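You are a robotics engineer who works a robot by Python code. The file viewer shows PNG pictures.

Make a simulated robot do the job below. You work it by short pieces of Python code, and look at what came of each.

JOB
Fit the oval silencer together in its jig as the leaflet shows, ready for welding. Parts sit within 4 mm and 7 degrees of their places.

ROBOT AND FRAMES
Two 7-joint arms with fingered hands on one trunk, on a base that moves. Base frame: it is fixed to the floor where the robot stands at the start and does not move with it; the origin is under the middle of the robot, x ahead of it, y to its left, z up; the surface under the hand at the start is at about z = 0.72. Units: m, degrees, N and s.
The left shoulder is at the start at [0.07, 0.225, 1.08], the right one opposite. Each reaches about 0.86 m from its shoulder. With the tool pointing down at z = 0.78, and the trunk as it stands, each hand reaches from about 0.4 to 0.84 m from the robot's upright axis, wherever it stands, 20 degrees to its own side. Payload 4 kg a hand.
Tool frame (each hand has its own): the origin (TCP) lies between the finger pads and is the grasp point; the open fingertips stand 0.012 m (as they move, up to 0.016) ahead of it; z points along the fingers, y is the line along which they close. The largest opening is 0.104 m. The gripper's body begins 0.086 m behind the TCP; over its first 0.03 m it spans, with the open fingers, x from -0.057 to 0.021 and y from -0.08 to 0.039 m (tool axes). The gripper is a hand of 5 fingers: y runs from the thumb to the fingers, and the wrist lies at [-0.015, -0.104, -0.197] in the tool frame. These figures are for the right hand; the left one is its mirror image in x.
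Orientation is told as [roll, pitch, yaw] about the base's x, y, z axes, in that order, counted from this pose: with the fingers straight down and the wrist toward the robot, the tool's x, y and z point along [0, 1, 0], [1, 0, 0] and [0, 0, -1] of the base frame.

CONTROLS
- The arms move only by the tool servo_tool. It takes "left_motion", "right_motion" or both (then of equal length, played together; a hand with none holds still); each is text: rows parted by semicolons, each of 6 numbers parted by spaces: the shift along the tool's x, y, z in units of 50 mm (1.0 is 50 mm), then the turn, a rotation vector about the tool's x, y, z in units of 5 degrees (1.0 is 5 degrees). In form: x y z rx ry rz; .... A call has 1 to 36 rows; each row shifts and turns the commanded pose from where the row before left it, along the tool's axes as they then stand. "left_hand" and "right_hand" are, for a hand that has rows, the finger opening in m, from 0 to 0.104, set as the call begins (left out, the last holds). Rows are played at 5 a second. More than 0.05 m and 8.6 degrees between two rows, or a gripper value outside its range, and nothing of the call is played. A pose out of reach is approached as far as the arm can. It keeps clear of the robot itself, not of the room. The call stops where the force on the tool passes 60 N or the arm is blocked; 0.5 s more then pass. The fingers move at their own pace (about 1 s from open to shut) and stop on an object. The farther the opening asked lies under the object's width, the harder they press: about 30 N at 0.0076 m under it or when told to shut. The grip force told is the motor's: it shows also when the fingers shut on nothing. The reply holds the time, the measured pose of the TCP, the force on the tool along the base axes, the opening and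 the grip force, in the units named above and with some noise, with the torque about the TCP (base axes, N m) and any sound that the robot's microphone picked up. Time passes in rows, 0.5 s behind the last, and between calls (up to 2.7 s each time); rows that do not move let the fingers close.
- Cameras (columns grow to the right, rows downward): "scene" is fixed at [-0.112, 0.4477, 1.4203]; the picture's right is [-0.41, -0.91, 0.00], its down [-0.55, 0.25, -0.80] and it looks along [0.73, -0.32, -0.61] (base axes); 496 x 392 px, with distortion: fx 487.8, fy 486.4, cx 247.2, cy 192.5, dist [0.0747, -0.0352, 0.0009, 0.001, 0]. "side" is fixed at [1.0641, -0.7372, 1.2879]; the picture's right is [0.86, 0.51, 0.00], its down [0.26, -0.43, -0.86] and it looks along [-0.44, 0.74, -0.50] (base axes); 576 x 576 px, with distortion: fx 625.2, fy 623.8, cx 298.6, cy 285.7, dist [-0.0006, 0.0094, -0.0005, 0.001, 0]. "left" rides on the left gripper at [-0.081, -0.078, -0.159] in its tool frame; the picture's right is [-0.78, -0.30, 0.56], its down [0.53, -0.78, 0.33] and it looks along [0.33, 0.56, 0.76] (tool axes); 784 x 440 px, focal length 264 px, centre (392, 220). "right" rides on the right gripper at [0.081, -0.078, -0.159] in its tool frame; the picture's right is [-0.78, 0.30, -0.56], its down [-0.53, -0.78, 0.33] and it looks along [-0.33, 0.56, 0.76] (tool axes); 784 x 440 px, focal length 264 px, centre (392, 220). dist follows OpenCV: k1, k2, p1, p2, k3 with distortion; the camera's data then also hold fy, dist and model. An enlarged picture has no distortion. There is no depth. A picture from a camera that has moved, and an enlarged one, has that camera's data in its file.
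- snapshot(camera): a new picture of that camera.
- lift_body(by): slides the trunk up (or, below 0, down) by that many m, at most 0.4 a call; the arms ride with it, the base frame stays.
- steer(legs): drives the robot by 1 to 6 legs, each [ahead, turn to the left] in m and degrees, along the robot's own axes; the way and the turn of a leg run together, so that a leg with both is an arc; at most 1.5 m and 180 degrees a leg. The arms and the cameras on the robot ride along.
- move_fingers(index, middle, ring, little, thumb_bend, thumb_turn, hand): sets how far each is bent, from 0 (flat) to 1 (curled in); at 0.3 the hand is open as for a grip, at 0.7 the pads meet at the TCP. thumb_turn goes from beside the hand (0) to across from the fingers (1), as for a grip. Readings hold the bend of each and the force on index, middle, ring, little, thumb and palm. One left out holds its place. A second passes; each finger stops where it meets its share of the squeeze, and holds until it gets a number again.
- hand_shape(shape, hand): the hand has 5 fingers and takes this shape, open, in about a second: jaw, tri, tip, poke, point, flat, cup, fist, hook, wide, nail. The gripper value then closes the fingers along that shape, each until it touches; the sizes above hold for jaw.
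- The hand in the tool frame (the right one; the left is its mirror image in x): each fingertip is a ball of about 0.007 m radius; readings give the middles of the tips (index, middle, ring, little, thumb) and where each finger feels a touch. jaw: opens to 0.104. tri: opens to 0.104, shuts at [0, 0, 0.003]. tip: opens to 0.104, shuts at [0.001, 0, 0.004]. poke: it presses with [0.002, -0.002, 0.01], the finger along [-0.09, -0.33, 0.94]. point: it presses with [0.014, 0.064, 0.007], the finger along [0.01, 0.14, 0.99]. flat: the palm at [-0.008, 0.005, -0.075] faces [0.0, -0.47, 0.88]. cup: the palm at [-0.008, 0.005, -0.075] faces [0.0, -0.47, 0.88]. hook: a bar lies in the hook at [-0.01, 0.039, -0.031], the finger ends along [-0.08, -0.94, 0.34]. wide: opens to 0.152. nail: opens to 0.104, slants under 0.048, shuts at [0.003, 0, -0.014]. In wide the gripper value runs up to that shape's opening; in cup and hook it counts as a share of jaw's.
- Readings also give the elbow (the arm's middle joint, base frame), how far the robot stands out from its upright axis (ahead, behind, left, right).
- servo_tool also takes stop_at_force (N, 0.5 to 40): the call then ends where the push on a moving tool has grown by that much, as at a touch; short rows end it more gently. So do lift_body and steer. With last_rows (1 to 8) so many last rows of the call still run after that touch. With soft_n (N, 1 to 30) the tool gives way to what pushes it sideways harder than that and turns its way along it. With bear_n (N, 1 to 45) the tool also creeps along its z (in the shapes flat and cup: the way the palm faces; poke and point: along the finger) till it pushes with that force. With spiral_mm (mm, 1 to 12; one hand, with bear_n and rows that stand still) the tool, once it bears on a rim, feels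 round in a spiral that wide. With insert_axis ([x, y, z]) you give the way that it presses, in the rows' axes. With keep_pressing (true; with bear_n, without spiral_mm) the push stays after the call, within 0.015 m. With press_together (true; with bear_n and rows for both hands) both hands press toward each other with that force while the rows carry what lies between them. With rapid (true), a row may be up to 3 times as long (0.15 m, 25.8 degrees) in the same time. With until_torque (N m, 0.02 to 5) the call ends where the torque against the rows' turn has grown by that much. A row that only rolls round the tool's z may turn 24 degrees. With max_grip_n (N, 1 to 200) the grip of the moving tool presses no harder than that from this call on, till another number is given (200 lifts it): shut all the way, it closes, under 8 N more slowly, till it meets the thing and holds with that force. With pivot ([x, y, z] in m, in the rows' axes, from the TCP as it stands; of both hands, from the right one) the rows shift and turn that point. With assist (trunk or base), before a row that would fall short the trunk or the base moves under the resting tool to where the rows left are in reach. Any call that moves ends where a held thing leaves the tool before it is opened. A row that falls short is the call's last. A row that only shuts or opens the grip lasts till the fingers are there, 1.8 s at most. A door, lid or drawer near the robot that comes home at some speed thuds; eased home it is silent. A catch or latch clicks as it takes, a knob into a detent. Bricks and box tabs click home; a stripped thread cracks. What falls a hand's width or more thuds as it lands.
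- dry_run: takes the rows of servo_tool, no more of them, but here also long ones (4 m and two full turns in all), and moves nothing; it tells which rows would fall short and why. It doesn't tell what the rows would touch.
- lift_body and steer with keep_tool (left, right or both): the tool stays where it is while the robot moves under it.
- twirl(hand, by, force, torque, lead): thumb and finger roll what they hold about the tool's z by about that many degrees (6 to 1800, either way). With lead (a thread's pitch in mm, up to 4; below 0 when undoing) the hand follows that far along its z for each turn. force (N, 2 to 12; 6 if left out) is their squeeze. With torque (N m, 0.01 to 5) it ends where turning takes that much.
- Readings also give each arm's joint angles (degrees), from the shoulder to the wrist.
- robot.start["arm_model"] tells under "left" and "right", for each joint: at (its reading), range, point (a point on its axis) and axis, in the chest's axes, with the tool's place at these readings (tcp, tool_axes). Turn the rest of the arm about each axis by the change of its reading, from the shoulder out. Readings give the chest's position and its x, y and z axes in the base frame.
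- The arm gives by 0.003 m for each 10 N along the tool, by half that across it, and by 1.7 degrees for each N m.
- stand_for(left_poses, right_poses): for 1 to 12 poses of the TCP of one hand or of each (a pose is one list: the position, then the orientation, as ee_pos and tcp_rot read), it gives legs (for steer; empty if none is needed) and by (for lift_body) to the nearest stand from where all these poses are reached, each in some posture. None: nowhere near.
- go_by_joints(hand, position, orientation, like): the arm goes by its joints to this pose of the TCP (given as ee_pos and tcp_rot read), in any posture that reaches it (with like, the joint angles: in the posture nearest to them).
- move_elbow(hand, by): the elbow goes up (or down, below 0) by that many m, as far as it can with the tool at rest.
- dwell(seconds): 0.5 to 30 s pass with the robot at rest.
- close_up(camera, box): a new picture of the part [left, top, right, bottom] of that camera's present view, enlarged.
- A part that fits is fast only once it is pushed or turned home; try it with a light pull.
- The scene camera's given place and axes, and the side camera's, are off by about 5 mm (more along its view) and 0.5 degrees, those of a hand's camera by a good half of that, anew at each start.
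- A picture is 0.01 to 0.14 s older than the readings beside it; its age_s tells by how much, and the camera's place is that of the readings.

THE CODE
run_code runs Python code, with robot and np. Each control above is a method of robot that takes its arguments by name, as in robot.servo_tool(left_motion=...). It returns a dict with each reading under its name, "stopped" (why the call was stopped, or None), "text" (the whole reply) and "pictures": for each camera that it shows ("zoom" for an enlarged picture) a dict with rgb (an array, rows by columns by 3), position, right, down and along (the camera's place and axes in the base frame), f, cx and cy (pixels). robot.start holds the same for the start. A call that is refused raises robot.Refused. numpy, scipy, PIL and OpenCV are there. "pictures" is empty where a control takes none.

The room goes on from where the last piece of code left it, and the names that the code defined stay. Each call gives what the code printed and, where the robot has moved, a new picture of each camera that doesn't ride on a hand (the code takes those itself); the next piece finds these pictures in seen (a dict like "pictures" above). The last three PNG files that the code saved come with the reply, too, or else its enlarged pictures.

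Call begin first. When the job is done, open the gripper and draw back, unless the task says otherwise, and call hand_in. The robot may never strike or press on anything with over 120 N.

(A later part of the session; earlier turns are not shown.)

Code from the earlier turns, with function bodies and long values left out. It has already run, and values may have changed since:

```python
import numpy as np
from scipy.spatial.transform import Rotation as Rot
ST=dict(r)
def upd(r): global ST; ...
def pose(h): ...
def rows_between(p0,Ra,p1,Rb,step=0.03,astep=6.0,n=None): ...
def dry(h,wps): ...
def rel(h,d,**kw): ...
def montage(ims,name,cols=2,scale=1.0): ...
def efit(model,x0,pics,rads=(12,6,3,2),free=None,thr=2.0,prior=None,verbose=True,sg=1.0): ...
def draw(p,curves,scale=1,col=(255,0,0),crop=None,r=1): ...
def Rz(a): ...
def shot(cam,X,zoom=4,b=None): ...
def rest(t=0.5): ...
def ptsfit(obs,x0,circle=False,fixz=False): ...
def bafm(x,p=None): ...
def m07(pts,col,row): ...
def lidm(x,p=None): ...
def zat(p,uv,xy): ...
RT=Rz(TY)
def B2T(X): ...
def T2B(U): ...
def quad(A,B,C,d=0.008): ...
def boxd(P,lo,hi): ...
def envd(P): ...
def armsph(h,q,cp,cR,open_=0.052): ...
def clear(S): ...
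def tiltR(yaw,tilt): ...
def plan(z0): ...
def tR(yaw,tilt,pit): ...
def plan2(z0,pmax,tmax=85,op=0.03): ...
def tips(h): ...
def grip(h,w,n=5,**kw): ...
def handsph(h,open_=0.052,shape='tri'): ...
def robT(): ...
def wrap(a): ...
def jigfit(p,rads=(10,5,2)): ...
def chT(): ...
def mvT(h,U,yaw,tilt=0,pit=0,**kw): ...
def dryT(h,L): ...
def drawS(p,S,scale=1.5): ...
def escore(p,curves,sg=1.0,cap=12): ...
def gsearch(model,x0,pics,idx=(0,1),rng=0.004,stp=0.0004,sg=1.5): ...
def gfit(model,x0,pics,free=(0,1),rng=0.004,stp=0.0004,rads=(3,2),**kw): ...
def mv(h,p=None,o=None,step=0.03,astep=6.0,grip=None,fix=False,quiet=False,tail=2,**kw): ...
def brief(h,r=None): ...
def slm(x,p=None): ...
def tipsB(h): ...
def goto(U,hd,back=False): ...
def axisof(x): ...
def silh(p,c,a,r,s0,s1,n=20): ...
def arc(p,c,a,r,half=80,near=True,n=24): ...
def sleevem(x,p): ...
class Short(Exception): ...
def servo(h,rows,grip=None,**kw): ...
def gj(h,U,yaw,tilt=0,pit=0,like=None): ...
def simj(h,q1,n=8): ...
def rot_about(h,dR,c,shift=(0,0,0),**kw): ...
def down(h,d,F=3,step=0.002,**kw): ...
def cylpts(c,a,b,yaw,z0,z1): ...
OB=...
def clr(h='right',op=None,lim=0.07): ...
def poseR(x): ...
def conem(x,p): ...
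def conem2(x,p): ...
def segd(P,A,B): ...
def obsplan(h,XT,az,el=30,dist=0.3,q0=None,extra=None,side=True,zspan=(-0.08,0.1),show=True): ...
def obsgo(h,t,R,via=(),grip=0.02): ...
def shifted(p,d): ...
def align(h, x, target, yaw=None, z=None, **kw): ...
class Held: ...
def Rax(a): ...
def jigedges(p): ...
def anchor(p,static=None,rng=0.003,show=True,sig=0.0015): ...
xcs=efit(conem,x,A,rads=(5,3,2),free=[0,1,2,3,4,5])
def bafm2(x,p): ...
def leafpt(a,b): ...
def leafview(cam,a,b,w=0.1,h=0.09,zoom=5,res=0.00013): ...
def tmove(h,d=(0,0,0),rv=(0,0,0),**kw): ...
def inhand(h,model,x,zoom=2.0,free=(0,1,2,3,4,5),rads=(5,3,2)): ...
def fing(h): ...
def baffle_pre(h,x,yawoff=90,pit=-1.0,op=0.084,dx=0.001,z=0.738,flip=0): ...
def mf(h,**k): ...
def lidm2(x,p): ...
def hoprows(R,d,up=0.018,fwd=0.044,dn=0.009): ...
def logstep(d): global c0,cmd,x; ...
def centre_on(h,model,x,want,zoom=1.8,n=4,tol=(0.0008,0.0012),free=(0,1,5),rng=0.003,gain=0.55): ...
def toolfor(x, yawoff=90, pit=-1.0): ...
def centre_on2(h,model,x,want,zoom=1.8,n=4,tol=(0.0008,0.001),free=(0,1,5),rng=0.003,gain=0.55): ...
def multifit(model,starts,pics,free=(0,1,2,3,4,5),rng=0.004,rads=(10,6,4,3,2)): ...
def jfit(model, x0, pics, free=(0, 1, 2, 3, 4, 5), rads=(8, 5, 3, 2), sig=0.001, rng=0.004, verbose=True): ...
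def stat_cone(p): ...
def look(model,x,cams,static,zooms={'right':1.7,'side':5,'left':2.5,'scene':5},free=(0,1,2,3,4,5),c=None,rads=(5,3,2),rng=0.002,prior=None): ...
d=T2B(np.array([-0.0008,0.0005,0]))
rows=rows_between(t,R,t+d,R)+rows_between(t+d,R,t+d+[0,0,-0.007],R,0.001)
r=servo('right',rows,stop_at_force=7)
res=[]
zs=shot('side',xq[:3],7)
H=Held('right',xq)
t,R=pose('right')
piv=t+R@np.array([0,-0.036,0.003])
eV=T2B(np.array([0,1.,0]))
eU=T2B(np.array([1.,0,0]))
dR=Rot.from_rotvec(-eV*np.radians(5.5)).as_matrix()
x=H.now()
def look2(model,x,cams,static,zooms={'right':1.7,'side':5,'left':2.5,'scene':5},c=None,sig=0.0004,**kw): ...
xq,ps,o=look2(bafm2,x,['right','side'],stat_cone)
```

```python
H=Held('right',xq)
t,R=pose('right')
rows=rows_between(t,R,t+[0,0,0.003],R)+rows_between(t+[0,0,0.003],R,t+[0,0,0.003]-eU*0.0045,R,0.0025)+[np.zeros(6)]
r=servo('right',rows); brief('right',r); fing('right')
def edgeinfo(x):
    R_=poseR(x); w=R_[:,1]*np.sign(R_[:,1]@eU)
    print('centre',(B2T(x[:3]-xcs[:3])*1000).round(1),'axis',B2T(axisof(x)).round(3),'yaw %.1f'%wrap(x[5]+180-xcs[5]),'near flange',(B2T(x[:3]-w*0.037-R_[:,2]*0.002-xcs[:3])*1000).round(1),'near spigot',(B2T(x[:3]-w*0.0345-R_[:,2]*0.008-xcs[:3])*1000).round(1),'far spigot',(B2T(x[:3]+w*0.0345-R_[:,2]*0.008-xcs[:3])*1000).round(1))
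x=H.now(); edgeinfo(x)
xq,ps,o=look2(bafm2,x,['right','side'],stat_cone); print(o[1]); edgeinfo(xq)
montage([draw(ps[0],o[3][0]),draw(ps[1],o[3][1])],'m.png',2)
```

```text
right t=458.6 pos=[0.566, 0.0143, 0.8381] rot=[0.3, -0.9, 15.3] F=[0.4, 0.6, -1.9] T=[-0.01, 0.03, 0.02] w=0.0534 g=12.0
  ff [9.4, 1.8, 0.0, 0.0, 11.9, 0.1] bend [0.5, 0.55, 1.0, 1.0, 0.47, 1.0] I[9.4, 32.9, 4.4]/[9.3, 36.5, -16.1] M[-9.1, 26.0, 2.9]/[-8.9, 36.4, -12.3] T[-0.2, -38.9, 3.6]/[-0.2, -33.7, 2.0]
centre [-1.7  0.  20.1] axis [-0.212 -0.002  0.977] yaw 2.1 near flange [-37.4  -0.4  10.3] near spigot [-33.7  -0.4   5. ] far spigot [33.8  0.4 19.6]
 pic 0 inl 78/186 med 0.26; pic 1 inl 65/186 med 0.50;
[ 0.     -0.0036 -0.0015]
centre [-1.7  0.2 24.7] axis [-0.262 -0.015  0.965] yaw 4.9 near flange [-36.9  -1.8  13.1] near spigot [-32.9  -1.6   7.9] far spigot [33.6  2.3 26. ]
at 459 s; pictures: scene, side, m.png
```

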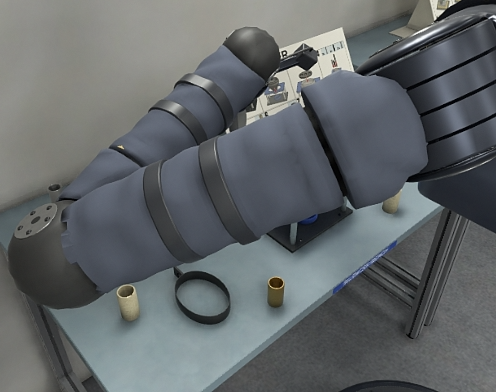

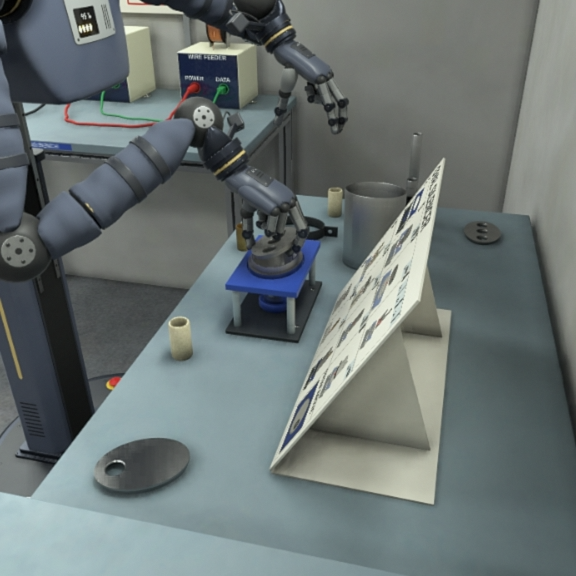

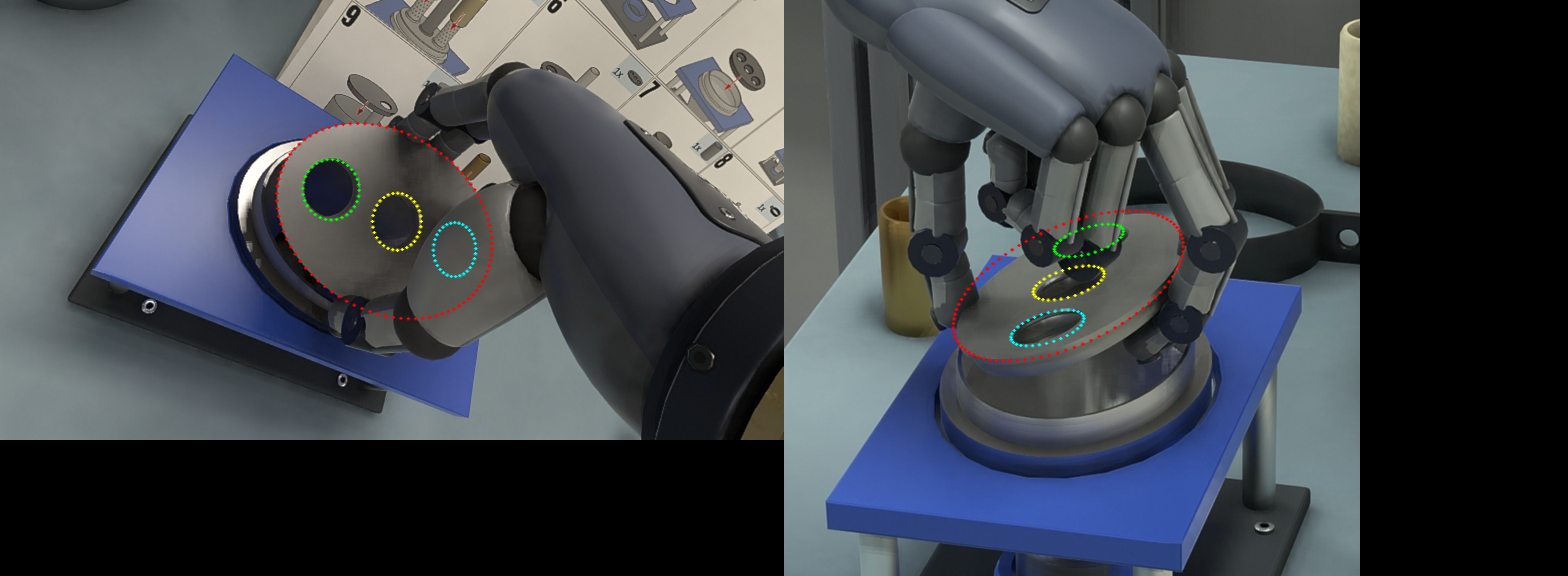

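```python
def bestfit(model,x,ps,var,sig=0.0004,rads=(8,5,3,2),rng=0.003):
    res=[]
    for dv in var:
        s=x.copy(); s[:len(dv)]+=np.array(dv); res.append(jfit(model,s,ps,sig=sig,rads=rads,rng=rng,verbose=False))
    o=max(res,key=lambda o:o[2]); print('scores',[round(o_[2]) for o_ in res],'off',(o[1]*1000).round(1)); return o
xq,ps,o=look2(bafm2,xq,['right','side'],stat_cone)
o=bestfit(bafm2,xq,ps,[(0,0,0,0,0,0),(0,0,0,-2,-0.6,0),(0,0,0,-2,-0.6,-3),(0,0,0,0,0,-3),(0,0,0,-4,-1.2,-2)]); xq=o[0]; edgeinfo(xq); fing('right')
for p in ps: edgeinfo(efit(bafm2,xq,[p],free=(0,1,3,4,5),rads=(5,3,2)))
montage([draw(ps[0],o[3][0]),draw(ps[1],o[3][1])],'m.png',2)
```

```text
pic 0 inl 66/186 med 0.36; pic 1 inl 66/186 med 0.54;
scores [193, 222, 222, 223, 223] off [-0.  -2.4 -0.2]
centre [-1.3 -0.4 23.1] axis [-0.316  0.013  0.949] yaw 2.8 near flange [-35.8  -1.3   9.6] near spigot [-31.5  -1.4   4.7] far spigot [33.9  0.3 26.4]
  ff [9.4, 1.8, 0.0, 0.0, 11.9, 0.1] bend [0.5, 0.55, 1.0, 1.0, 0.47, 1.0] I[9.4, 32.9, 4.4]/[9.3, 36.5, -16.1] M[-9.1, 26.0, 2.9]/[-8.9, 36.4, -12.3] T[-0.2, -38.9, 3.6]/[-0.2, -33.7, 2.0]
 pic 0 inl 83/186 med 0.18;
centre [-1.4 -0.4 23.1] axis [-0.318 -0.     0.948] yaw 2.7 near flange [-35.9  -1.1   9.5] near spigot [-31.6  -1.1   4.6] far spigot [33.8  0.4 26.5]
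 pic 0 inl 107/186 med 0.12;
centre [-2.  -3.  23.1] axis [-0.317  0.013  0.948] yaw 2.9 near flange [-36.4  -4.1   9.5] near spigot [-32.2  -4.1   4.6] far spigot [33.3 -2.2 26.4]
at 459 s; pictures: m.png
```

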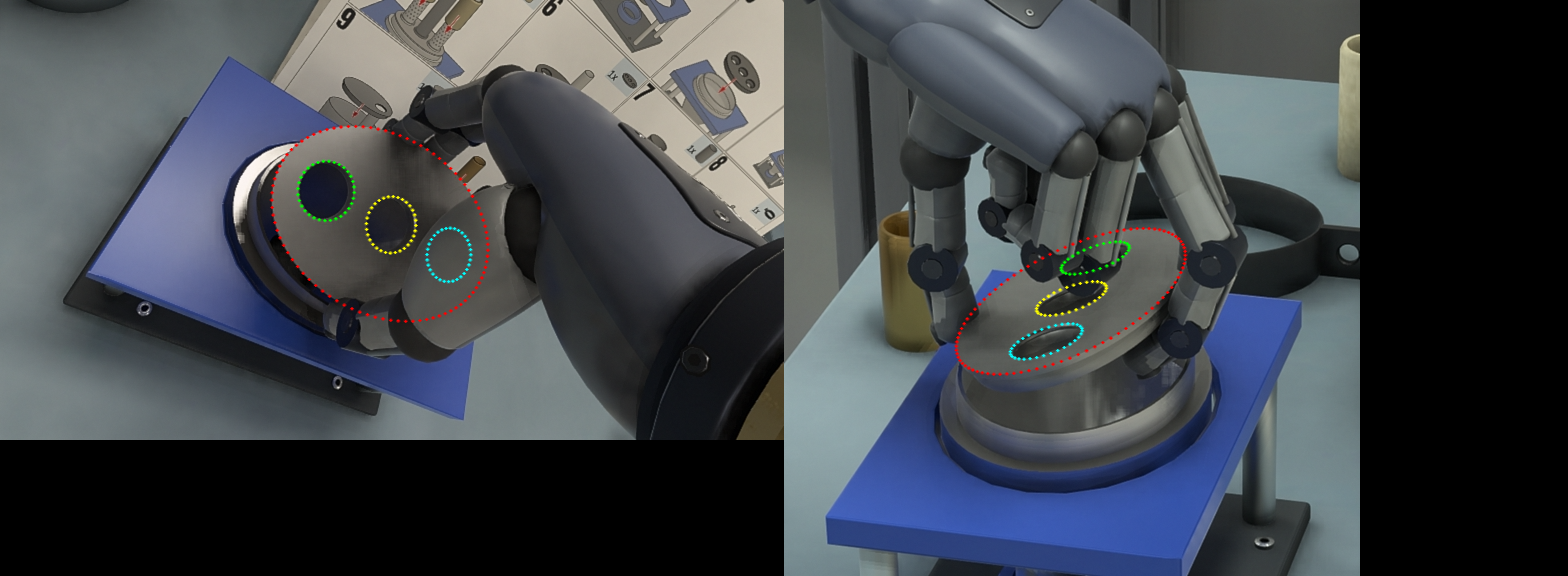

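```python
xq[:3]+=T2B(np.array([0,-0.0006,-0.0012])); H=Held('right',xq)
def nearfl(x):
    R_=poseR(x); w=R_[:,1]*np.sign(R_[:,1]@eU); return x[:3]-w*0.037-R_[:,2]*0.002
t,R=pose('right'); nf=nearfl(xq)
dR=Rot.from_rotvec(-eV*np.radians(5.0)).as_matrix()@Rz(-2.5)
tgt=xcs[:3]+T2B(np.array([-0.038,0.001,0.002]))
rot_about('right',dR,nf,tgt-nf,astep=1.2,step=0.002,stop_at_force=4); fing('right')
print([ (B2T(pose('right')[0]+pose('right')[1]@np.array(f)-xcs[:3])*1000).round(1) for f in ST['right_fingertips']])
x=H.now(); edgeinfo(x)
xq,ps,o=look2(bafm2,x,['right','side'],stat_cone)
o=bestfit(bafm2,xq,ps,[(0,0,0,0,0,0),(0,0,0,-2,-0.6,0),(0,0,0,2,0.6,0)]); xq=o[0]; edgeinfo(xq)
montage([draw(ps[0],o[3][0]),draw(ps[1],o[3][1])],'m.png',2)
```

```text
right t=460.2 pos=[0.5651, 0.0146, 0.835] rot=[0.4, -5.9, 12.9] F=[-0.12, 0.07, -1.29] T=[0.0, 0.02, -0.01] w=0.0533 g=12.6
  ff [9.3, 1.6, 0.1, 0.1, 12.0, 0.0] bend [0.5, 0.55, 1.0, 1.0, 0.47, 1.0] I[9.4, 32.9, 4.4]/[9.6, 35.5, -17.0] M[-9.1, 26.0, 2.9]/[-9.1, 36.1, -12.4] T[-0.2, -38.9, 3.6]/[0.3, -34.1, 2.1]
[array([29.4,  8.2,  7.7]), array([20.9, -9.7,  8.3]), array([-17.2, -22.4,  74.2]), array([-20.3, -33.4,  77.3]), array([-42.6,   4.5,   1. ])]
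centre [-3.1 -0.5 19. ] axis [-0.396  0.031  0.918] yaw 0.4 near flange [-36.2  -0.1   2.5] near spigot [-31.6  -0.3  -2. ] far spigot [31.8 -1.2 25.3]
 pic 0 inl 80/186 med 0.26; pic 1 inl 120/186 med 0.12;
scores [232, 232, 232] off [-0.2 -0.1 -1. ]
centre [-5.1  1.  19.2] axis [-0.397  0.03   0.917] yaw 0.3 near flange [-38.2   1.5   2.7] near spigot [-33.6   1.3  -1.8] far spigot [29.7  0.2 25.6]
at 460 s; pictures: scene, side, m.png
```

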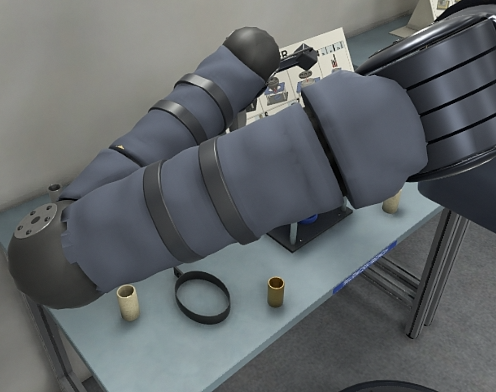

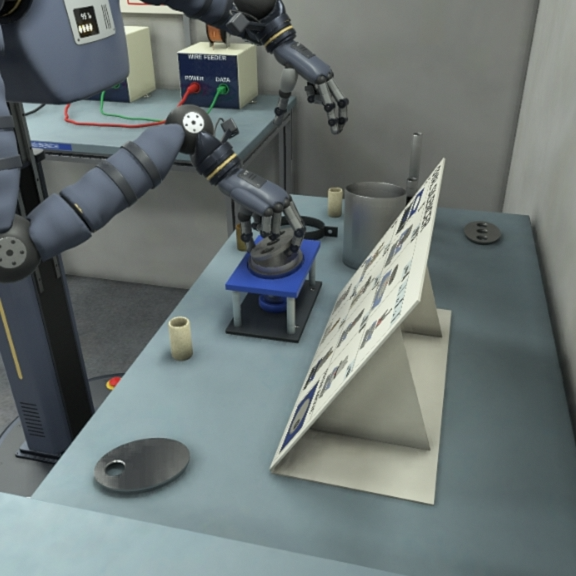

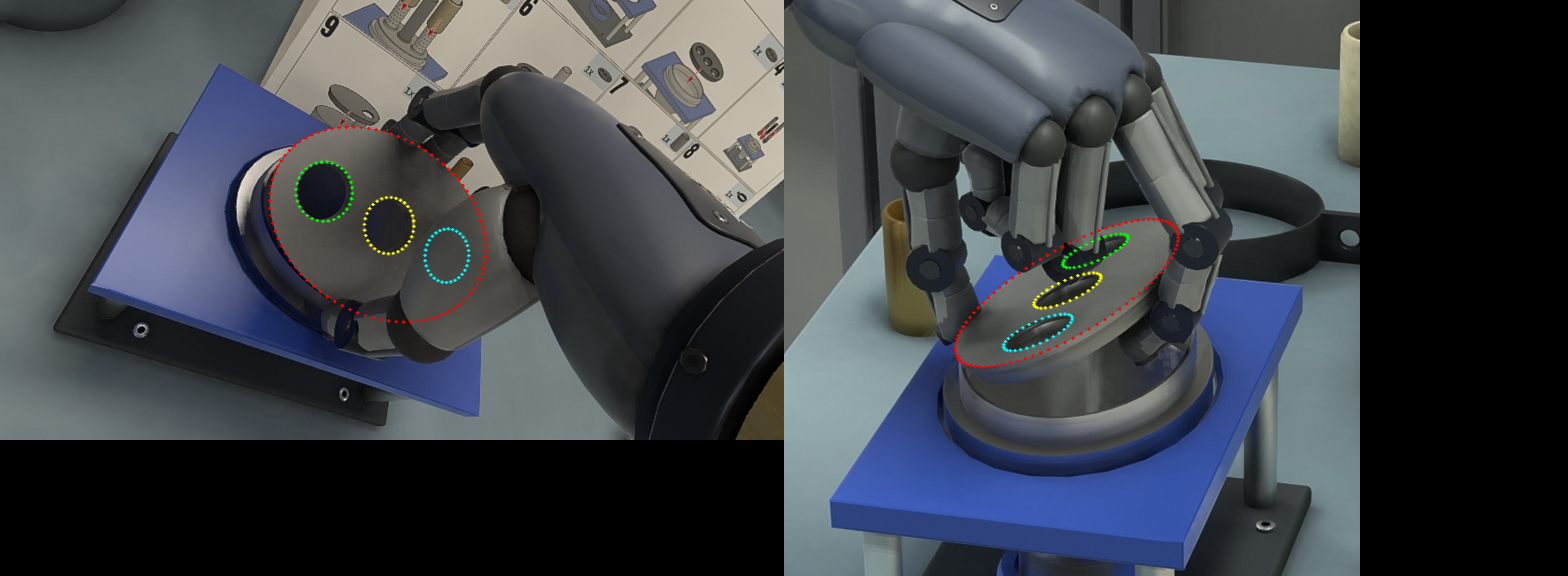

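```python
ims=[]
for (a,b_) in [(0.48,0.51),(0.45,0.46)]:
    r=upd(robot.move_fingers(index=a,middle=b_,hand='right')); brief('right',r); fing('right')
    ims.append(shot('side',xcs[:3],6)['rgb']); ims.append(shot('right',xcs[:3],2)['rgb'])
montage(ims,'m.png',2)
```

```text
right t=461.5 pos=[0.5653, 0.0146, 0.8353] rot=[0.5, -6.0, 12.7] F=[0.2, 0.2, -0.3] T=[-0.02, 0.01, 0.0] w=0.0560 g=0.8
  ff [0.3, 0.1, 0.0, 0.0, 0.2, 0.1] bend [0.52, 0.51, 1.0, 1.0, 0.46, 1.0] I[8.5, 31.1, 4.1]/[9.7, 32.7, -20.6] M[-7.6, 32.9, 2.6]/None T[-0.3, -40.6, 3.1]/None
right t=462.6 pos=[0.5652, 0.0145, 0.8351] rot=[0.4, -6.0, 12.7] F=[0.02, 0.0, 0.32] T=[-0.05, 0.04, -0.05] w=0.0636 g=0.7
  ff [0.3, 0.0, 0.1, 0.0, 0.3, 0.0] bend [0.46, 0.46, 1.0, 1.0, 0.46, 1.0] I[9.9, 37.8, 4.8]/[8.9, 37.5, -14.6] M[-11.4, 37.6, 4.6]/None T[-0.3, -40.6, 3.1]/[-0.9, -34.1, 6.6]
at 463 s; pictures: scene, side, m.png
```

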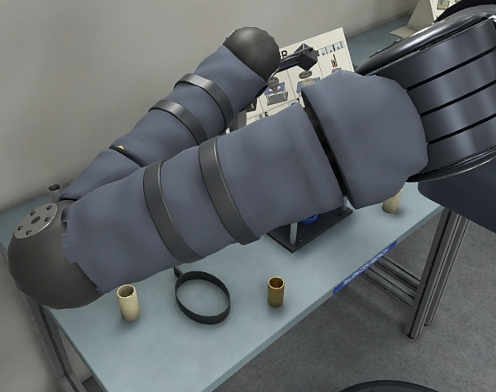

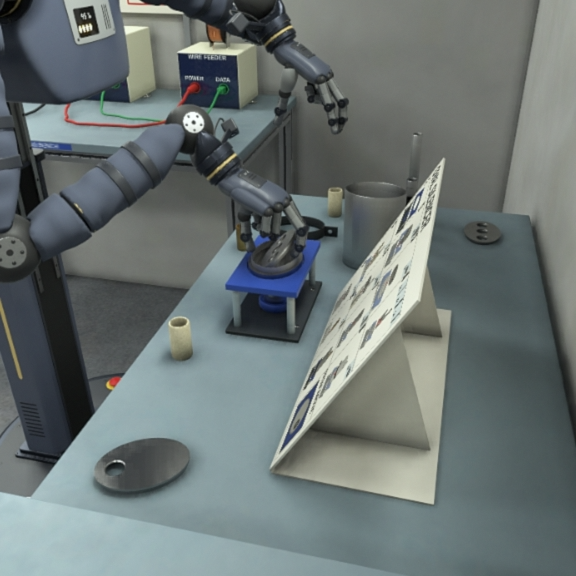

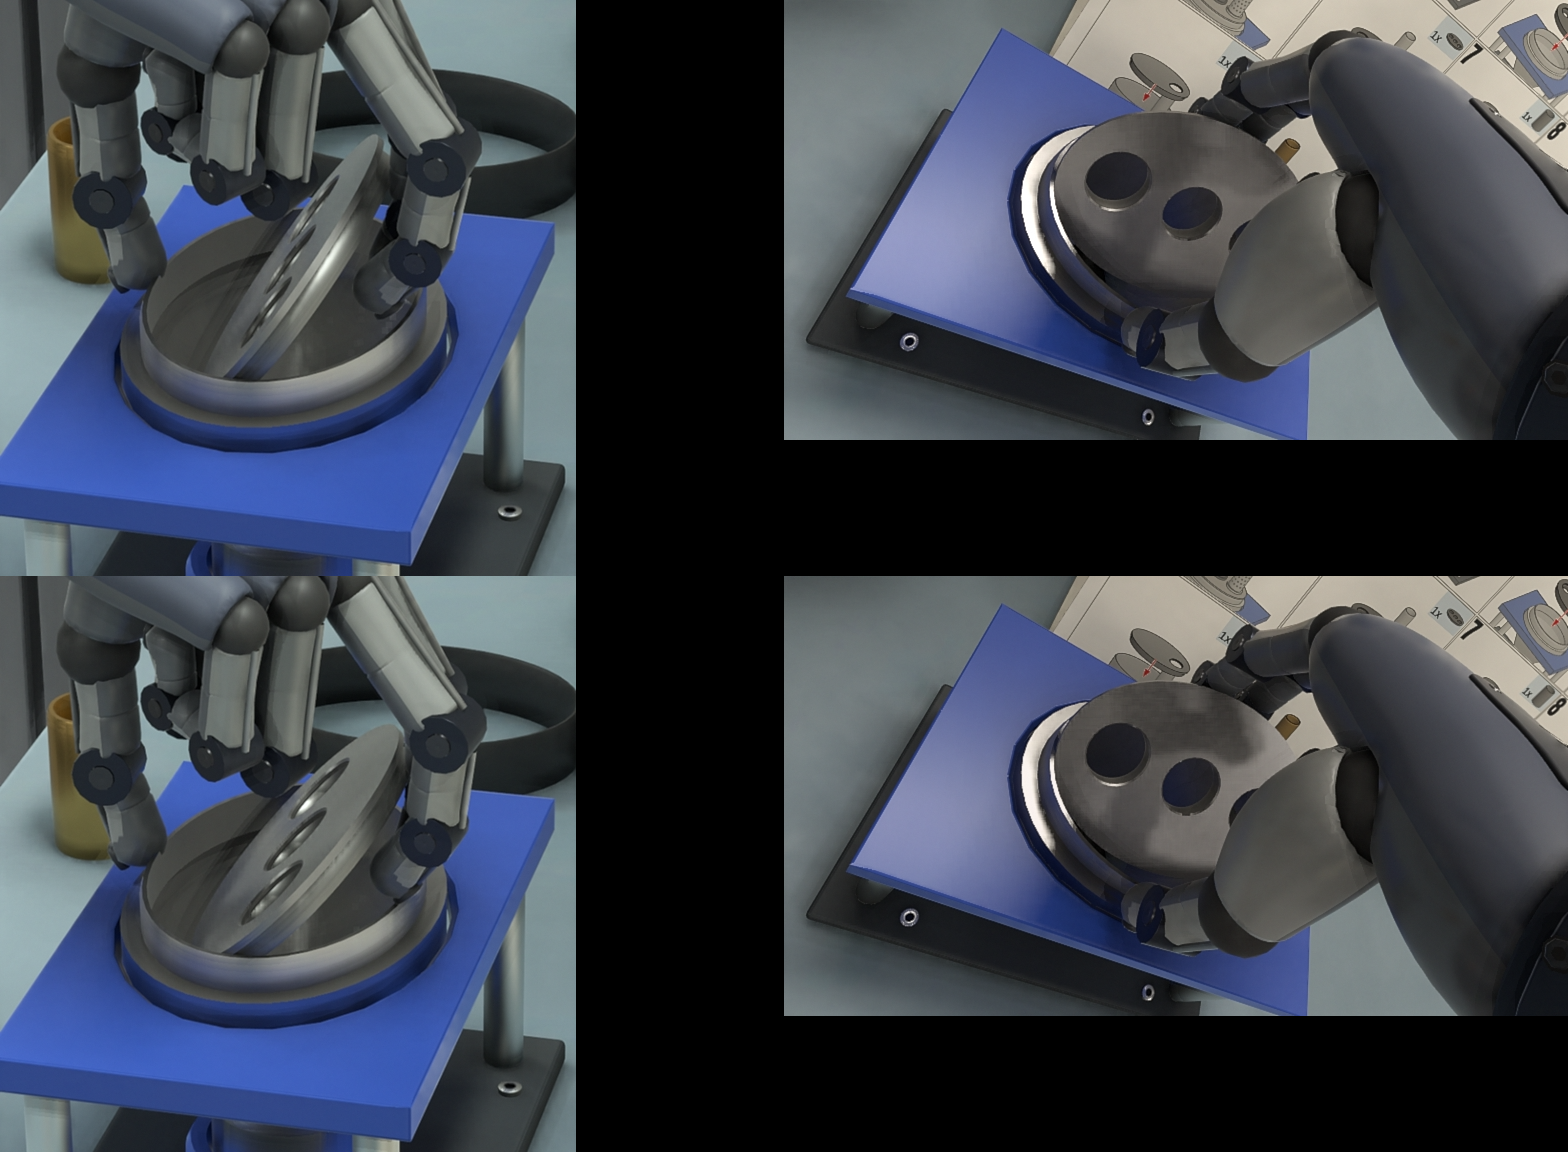

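```python
ims=[]
for (a,b_) in [(0.41,0.41),(0.36,0.36)]:
    r=upd(robot.move_fingers(index=a,middle=b_,hand='right')); brief('right',r); fing('right')
    ims.append(shot('side',xcs[:3],6)['rgb']); ims.append(shot('right',xcs[:3],2)['rgb'])
montage(ims,'m.png',2)
```

```text
right t=463.7 pos=[0.5653, 0.0145, 0.8352] rot=[0.5, -6.0, 12.7] F=[0.04, 0.06, 0.1] T=[0.0, 0.01, -0.01] w=0.0688 g=1.1
  ff [0.5, 0.0, 0.0, 0.1, 0.2, 0.1] bend [0.42, 0.41, 1.0, 1.0, 0.45, 1.0] I[10.0, 42.9, 4.3]/[9.1, 41.2, -7.8] M[-10.8, 44.6, 4.4]/None T[-0.3, -40.6, 3.1]/[-0.2, -33.7, 7.0]
right t=465.1 pos=[0.5651, 0.0145, 0.8351] rot=[0.4, -6.0, 12.7] F=[-0.4, 0.2, 0.18] T=[0.0, 0.04, 0.0] w=0.0730 g=0.3
  ff [0.1, 0.0, 0.0, 0.0, 0.3, 0.1] bend [0.39, 0.36, 1.0, 1.0, 0.45, 0.99] I[11.5, 47.8, 3.5]/None M[-10.3, 51.4, 4.0]/None T[-0.3, -40.6, 3.1]/None
at 465 s; pictures: scene, side, m.png
```

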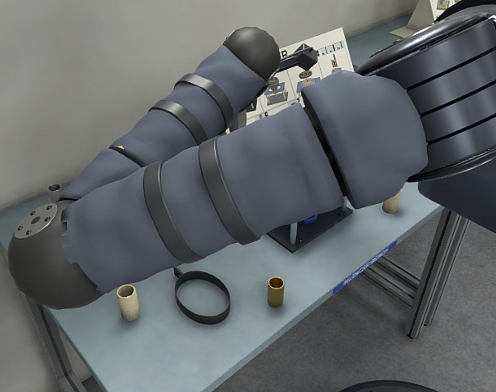

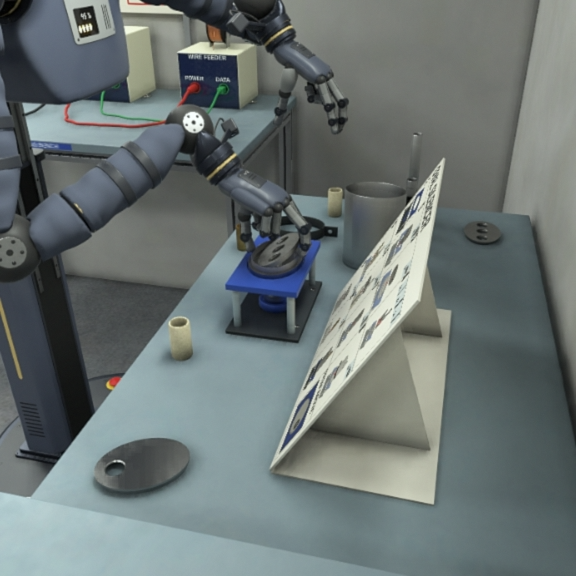

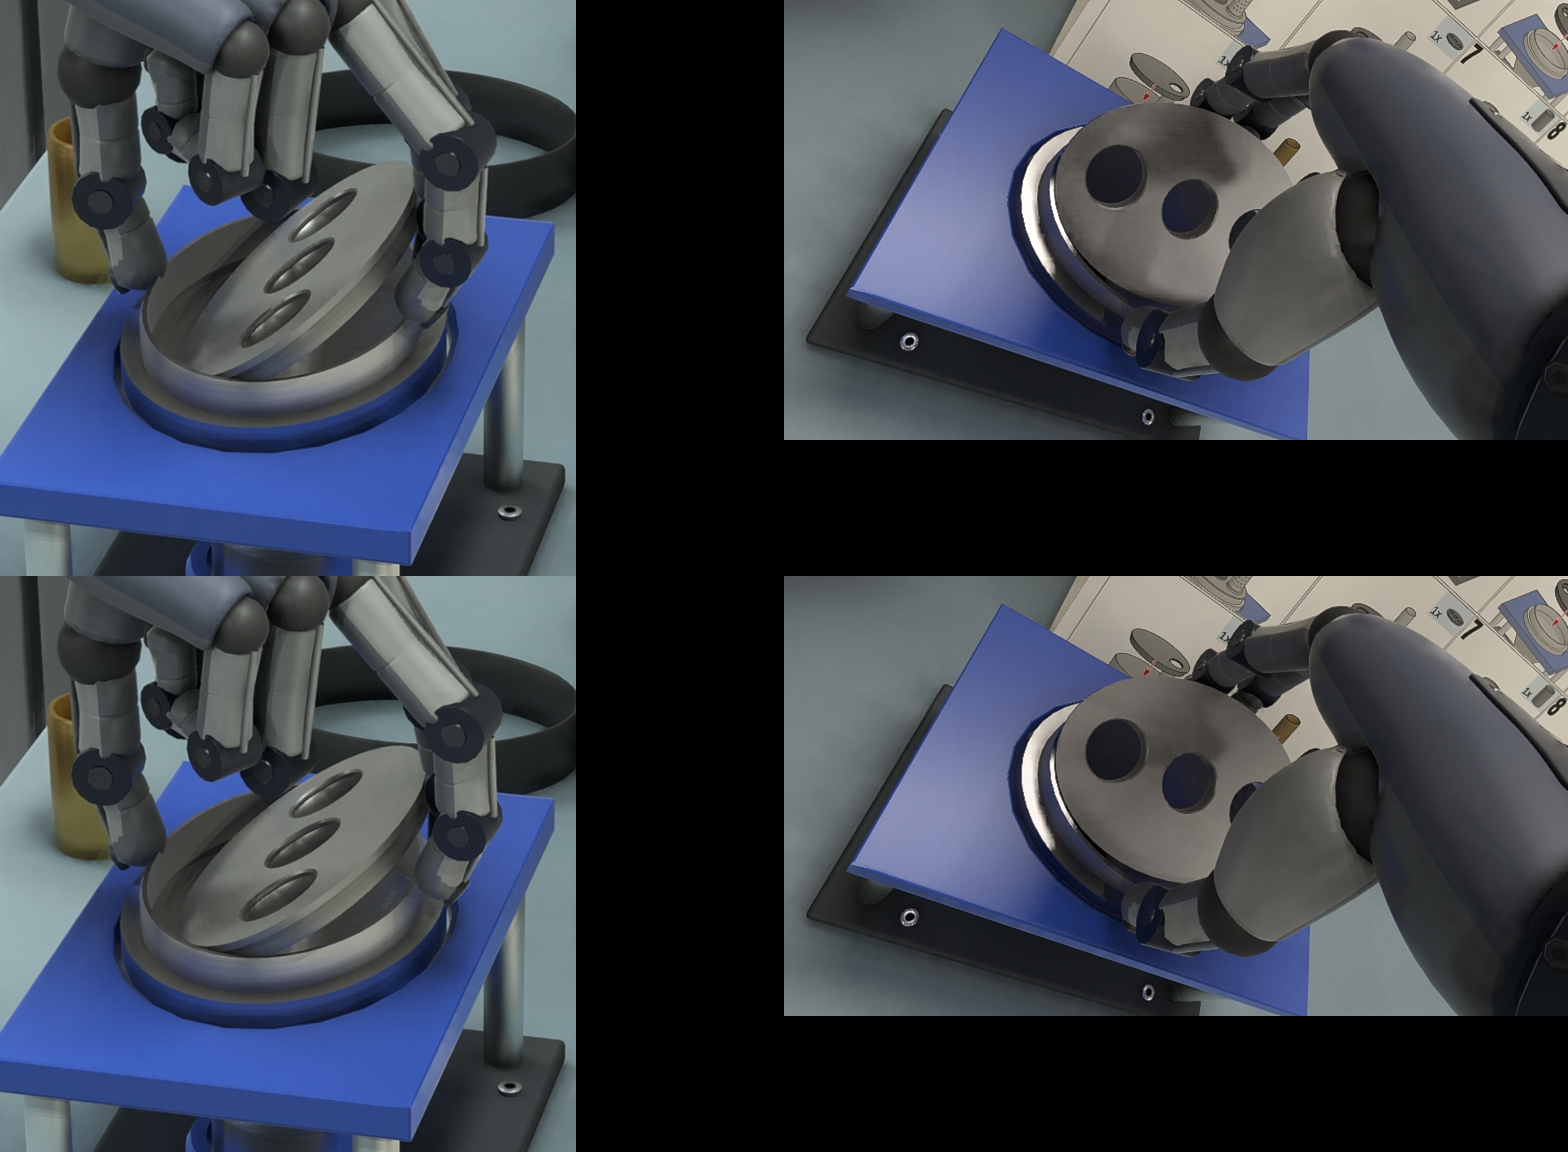

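```python
r=grip('right',0.10); 
rel('right',[0,0,0.04],step=0.01)
x=xq.copy(); x[:3]=xcs[:3]+T2B(np.array([0,0,0.007])); a=T2B(np.array([-np.tan(np.radians(30)),0,1])); x[3:5]=np.degrees(np.arctan(a[:2])); x[5]=xcs[5]-180
ps=[anchor(shot('right',x[:3],2),stat_cone,show=False),anchor(shot('side',x[:3],5),stat_cone,show=False)]
o=bestfit(bafm2,x,ps,[(0,0,0,0,0,0),(0,0,0,-3,-1,0),(0,0,0,3,1,0),(0,0,0.003,0,0,0)],rng=0.005); xq=o[0]; edgeinfo(xq)
montage([draw(ps[0],o[3][0]+conem(xcs,ps[0])),draw(ps[1],o[3][1]+conem(xcs,ps[1]))],'m.png',2)
print(OB.keys())
```

```text
right t=472.3 pos=[0.5638, 0.0143, 0.8742] rot=[0.4, -6.0, 12.7] F=[-0.22, -0.18, -0.03] T=[0.02, -0.04, -0.01] w=0.0955 g=0.0
scores [326, 326, 326, 326] off [-1.1 -1.5 -0. ]
centre [5.  0.6 8.4] axis [-0.472 -0.011  0.882] yaw 5.4 near flange [-26.6  -1.9 -10.8] near spigot [-21.6  -1.6 -14.9] far spigot [39.1  2.9 17.6]
dict_keys(['shell', 'jig', 'sleeve1', 'brass', 'sleeve2', 'tubeL', 'tubeM', 'tubeB', 'cone'])
at 472 s; pictures: scene, side, m.png
```

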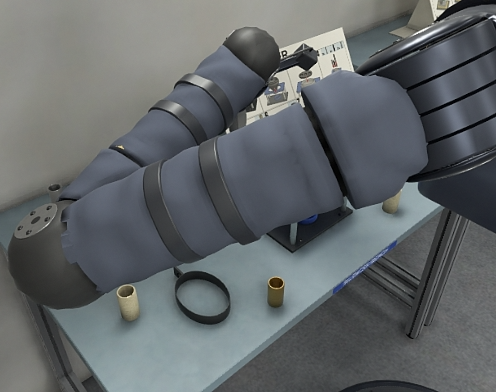

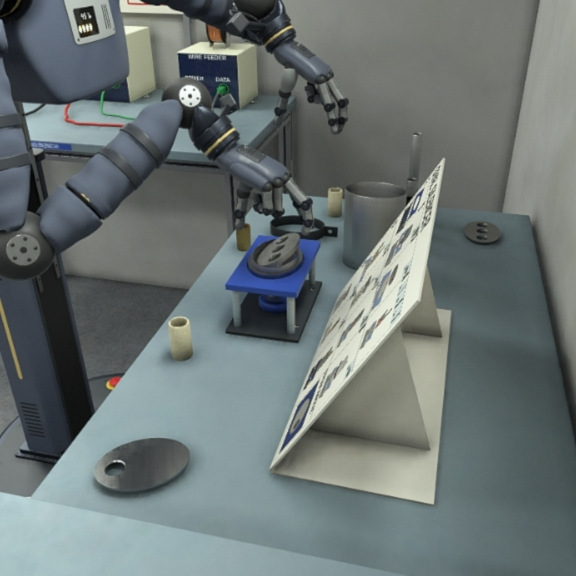

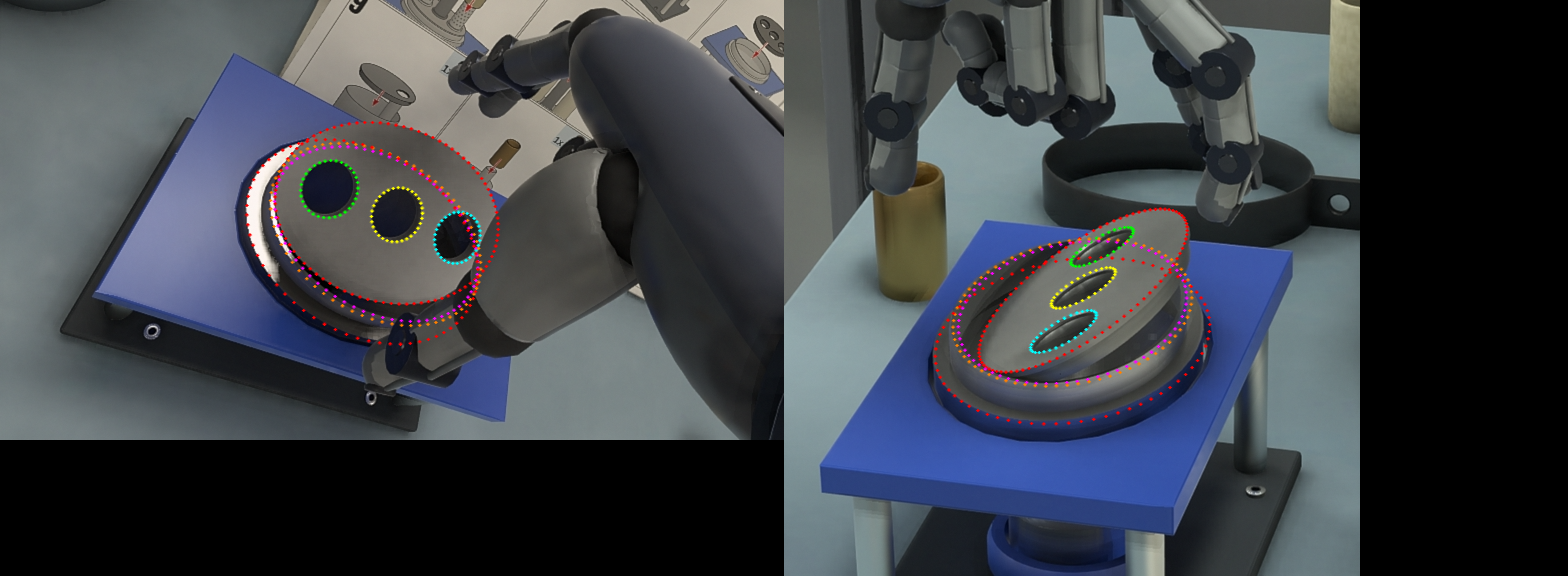

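```python
xb=xq.copy()
Rg=toolfor(xb,yawoff=180,pit=0); print(Rg, B2T(Rg[:,1]))
Rv=RT@tR(90,0,0)
t,R=pose('right')
seq=[(xcs[:3]+[0,0,0.08],Rv),(xb[:3]+axisof(xb)*0.04,Rg),(xb[:3],Rg),(xcs[:3]+[0,0,0.03],Rv),(xcs[:3],Rv)]
```

```text
[[-0.8183 -0.3619  0.4465]
 [-0.3288  0.932   0.1527]
 [-0.4714 -0.0219 -0.8816]] [-0.0632  0.9978 -0.0219]
at 472 s; pictures: none, as the robot has not moved
```

```python
print(dry('right',seq)); clr('right')
```

```text
every row is in reach
right fingertips at the last pose, as now bent (base frame): [[0.544, 0.066, 0.823], [0.561, 0.072, 0.822], [0.596, 0.016, 0.881], [0.607, 0.017, 0.887], [0.587, -0.04, 0.824]]
  T [ 0.5417 -0.1568  0.8742] elbow [ 0.25 -0.38  0.91] q [8, 13, -45, 126, -18, -94, 48] {'jig': (0.045, 4), 'cone': (0.032, 4), 'other': (0.055, 15)}
at 472 s; pictures: scene, side
```

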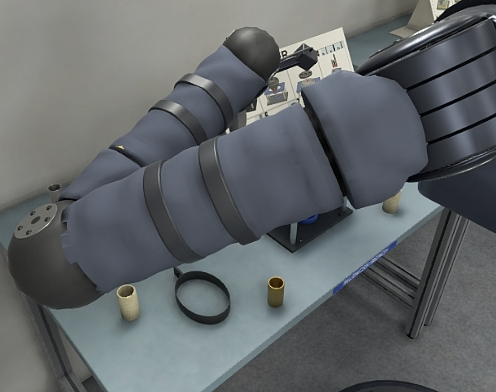

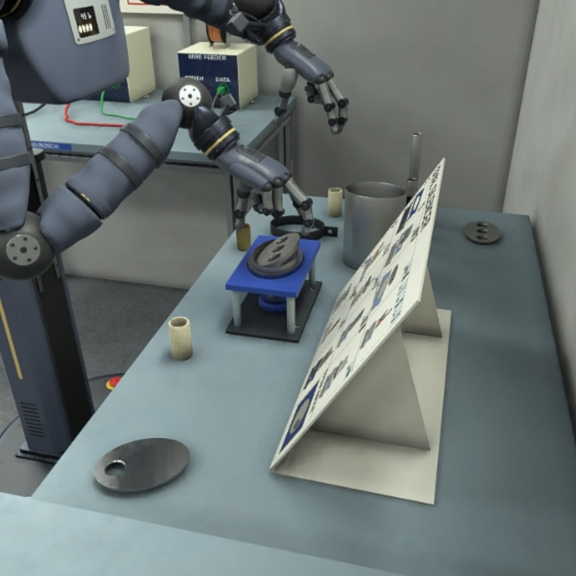

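```python
rel('right',[0,0,0.03])
r=upd(robot.hand_shape(shape='tip',hand='right'))
mv('right',xcs[:3]+[0,0,0.08],RT@tR(45,0,0),grip=0.048); clr('right')
mv('right',xcs[:3]+[0,0,0.08],Rv); clr('right')
mv('right',xb[:3]+axisof(xb)*0.035,Rg,fix=True,step=0.015); clr('right'); fing('right'); print(ST['right_fingertips'])
ps=[anchor(shot('right',xb[:3],2),stat_cone),anchor(shot('side',xb[:3],4),stat_cone),shot('left',xb[:3],3)]
montage([draw(p,bafm2(xb,p)) for p in ps],'m.png',2)
```

```text
right t=473.1 pos=[0.5632, 0.015, 0.904] rot=[0.5, -6.0, 12.7] F=[-0.63, -0.21, 0.22] T=[-0.03, -0.04, -0.03] w=0.0955 g=0.1
right t=476.4 pos=[0.5698, 0.0134, 0.9074] rot=[-0.1, -0.2, 62.5] F=[-0.33, 0.18, -0.14] T=[-0.02, -0.01, -0.01] w=0.0473 g=0.0
  T [ 0.5472 -0.1595  0.9074] elbow [ 0.31 -0.46  0.96] q [21, 27, -37, 126, 34, -84, 8] {'cone': (0.069, 1)}
right t=478.5 pos=[0.5702, 0.0149, 0.9068] rot=[-0.2, 0.1, 107.5] F=[0.02, -0.25, -0.01] T=[0.0, -0.03, 0.03] w=0.0473 g=0.1
  T [ 0.548  -0.1582  0.9068] elbow [ 0.36 -0.48  1.  ] q [33, 30, -40, 111, 70, -83, -37] {}
right t=481.7 pos=[0.5576, 0.0126, 0.8664] rot=[-28.2, 1.3, 111.1] F=[0.37, -0.34, -0.3] T=[-0.04, 0.01, -0.01] w=0.0473 g=0.1
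  T [ 0.5353 -0.1566  0.8664] elbow [ 0.29 -0.51  0.98] q [17, 37, -45, 125, 42, -62, -46] {'jig': (0.039, 0), 'cone': (0.026, 0)}
  ff [0.0, 0.0, 0.1, 0.1, 0.0, 0.0] bend [0.51, 0.93, 0.95, 0.96, 0.52, 1.0] I[-0.3, 30.9, 4.0]/None M[-9.4, -3.8, -46.9]/None T[0.1, -31.8, 3.0]/None
[[-0.0003, 0.0309, 0.004], [-0.0094, -0.0038, -0.0469], [-0.0243, -0.0068, -0.055], [-0.0354, -0.0093, -0.061], [0.0001, -0.0318, 0.003]]
 pic 0 inl 131/341 med 0.36;
   anchor right [-2.15  1.75  0.91]
 pic 0 inl 128/366 med 0.41;
   anchor side [ 3.26 -5.55  3.52]
at 482 s; pictures: scene, side, m.png
```

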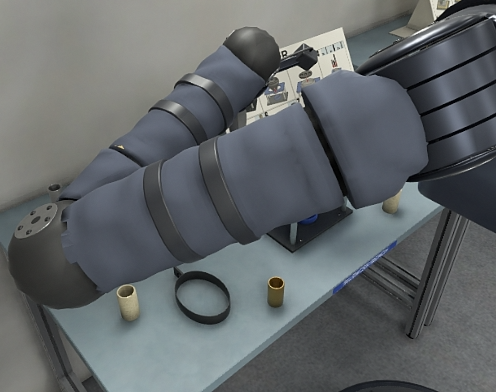

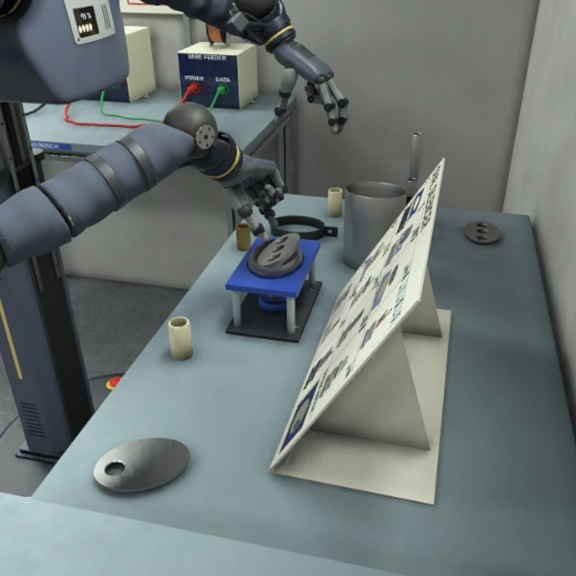

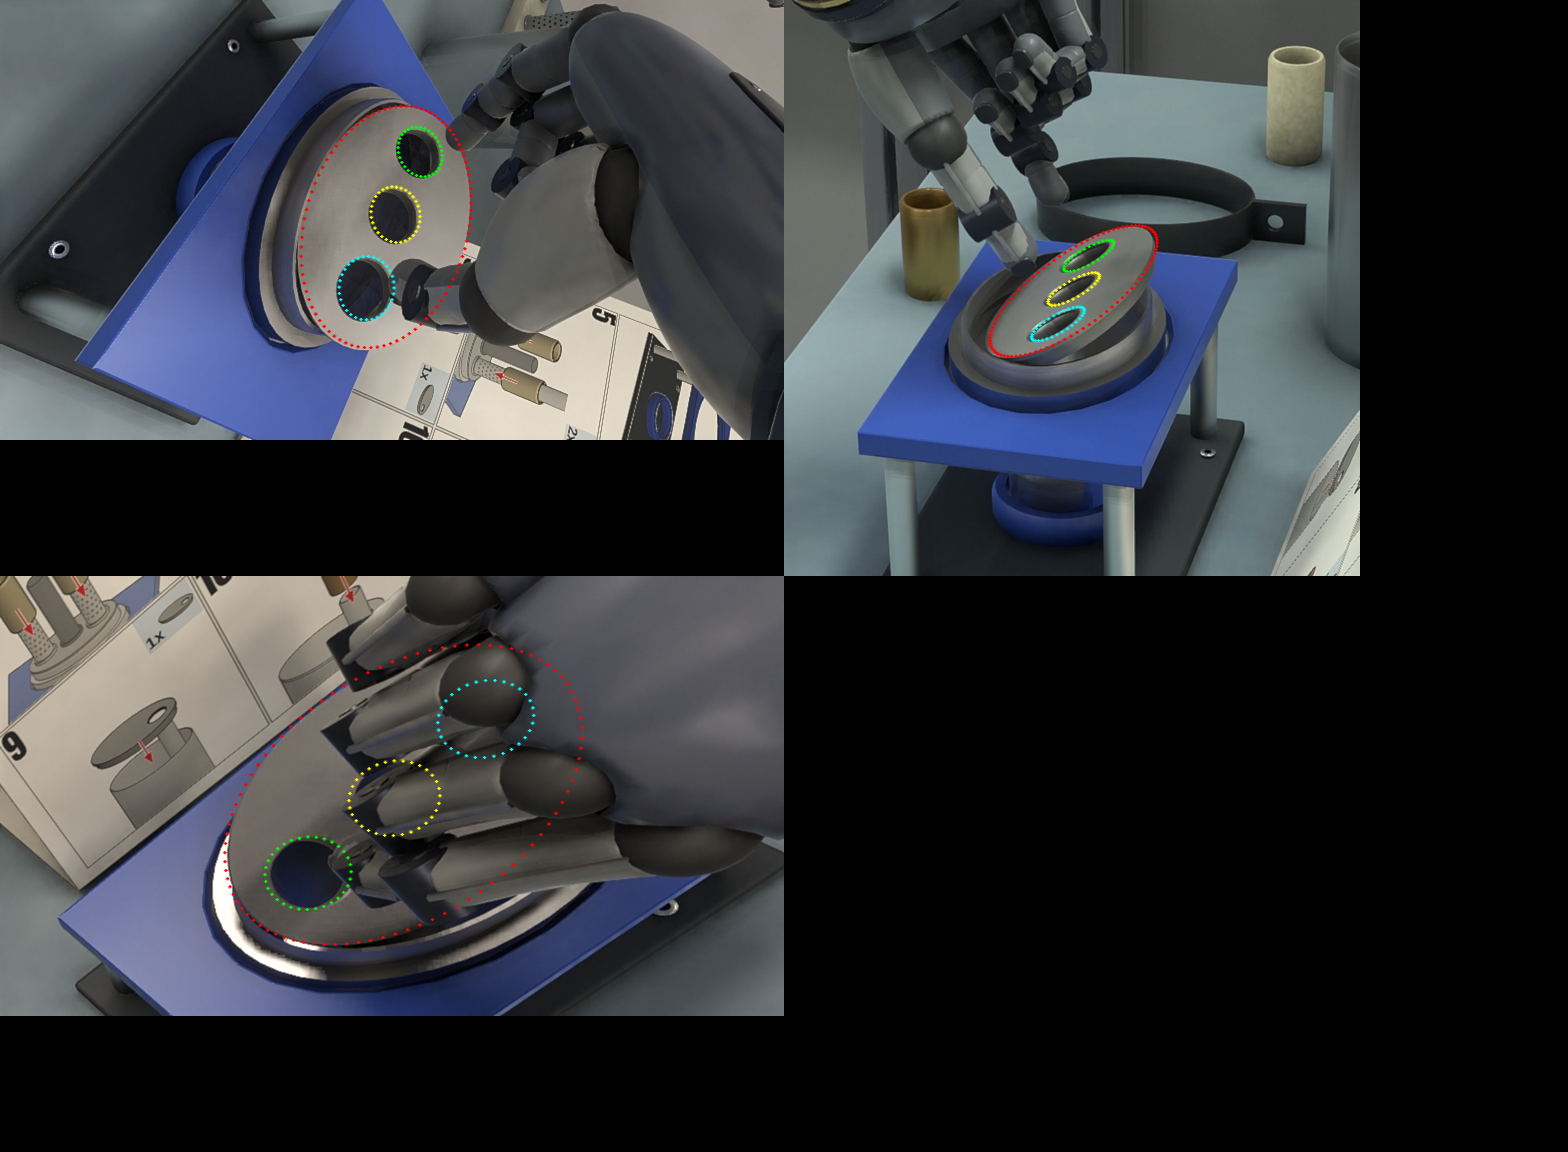

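```python
def intool(h,model,x,zoom=2,free=(0,1,2,3,4,5),rng=0.003,rads=(6,4,3,2)):
    z=shot(h,x[:3],zoom); xx=gfit(model,x,[z],free=free,rng=rng,stp=0.0005,rads=rads); t,R=pose(h); e=R.T@(xx[:3]-t)
    M=R.T@poseR(xx); print('  in tool',(e*1000).round(2),'axis',M[:,2].round(3),'long',M[:,0].round(3)); return xx,e,z
xx,e,z=intool('right',bafm2,xb)
tmove('right',np.array([e[0]*0.8,(e[1]+0.0004)*0.8,e[2]-0.016]))
xx,e,z=intool('right',bafm2,xx); fing('right')
z2=shot('side',xb[:3],6)
montage([draw(z,bafm2(xx,z)),z2['rgb']],'m.png',2)
```

```text
pic 0 inl 122/186 med 0.22;
  in tool [ 1.56 -0.41 34.16] axis [-0.    -0.005 -1.   ] long [-0.001 -1.     0.005]
right t=482.5 pos=[0.5653, 0.0141, 0.8499] rot=[-28.2, 1.3, 111.1] F=[0.03, 0.02, -0.2] T=[0.02, -0.01, 0.03] w=0.0473 g=0.0
 pic 0 inl 118/186 med 0.20;
  in tool [ 0.99  0.4  16.85] axis [-0.001 -0.001 -1.   ] long [ 0.003 -1.     0.001]
  ff [0.1, 0.0, 0.0, 0.1, 0.0, 0.0] bend [0.51, 0.93, 0.95, 0.96, 0.52, 1.0] I[-0.3, 30.9, 4.0]/None M[-9.4, -3.8, -46.9]/None T[0.1, -31.8, 3.0]/None
at 483 s; pictures: scene, side, m.png
```

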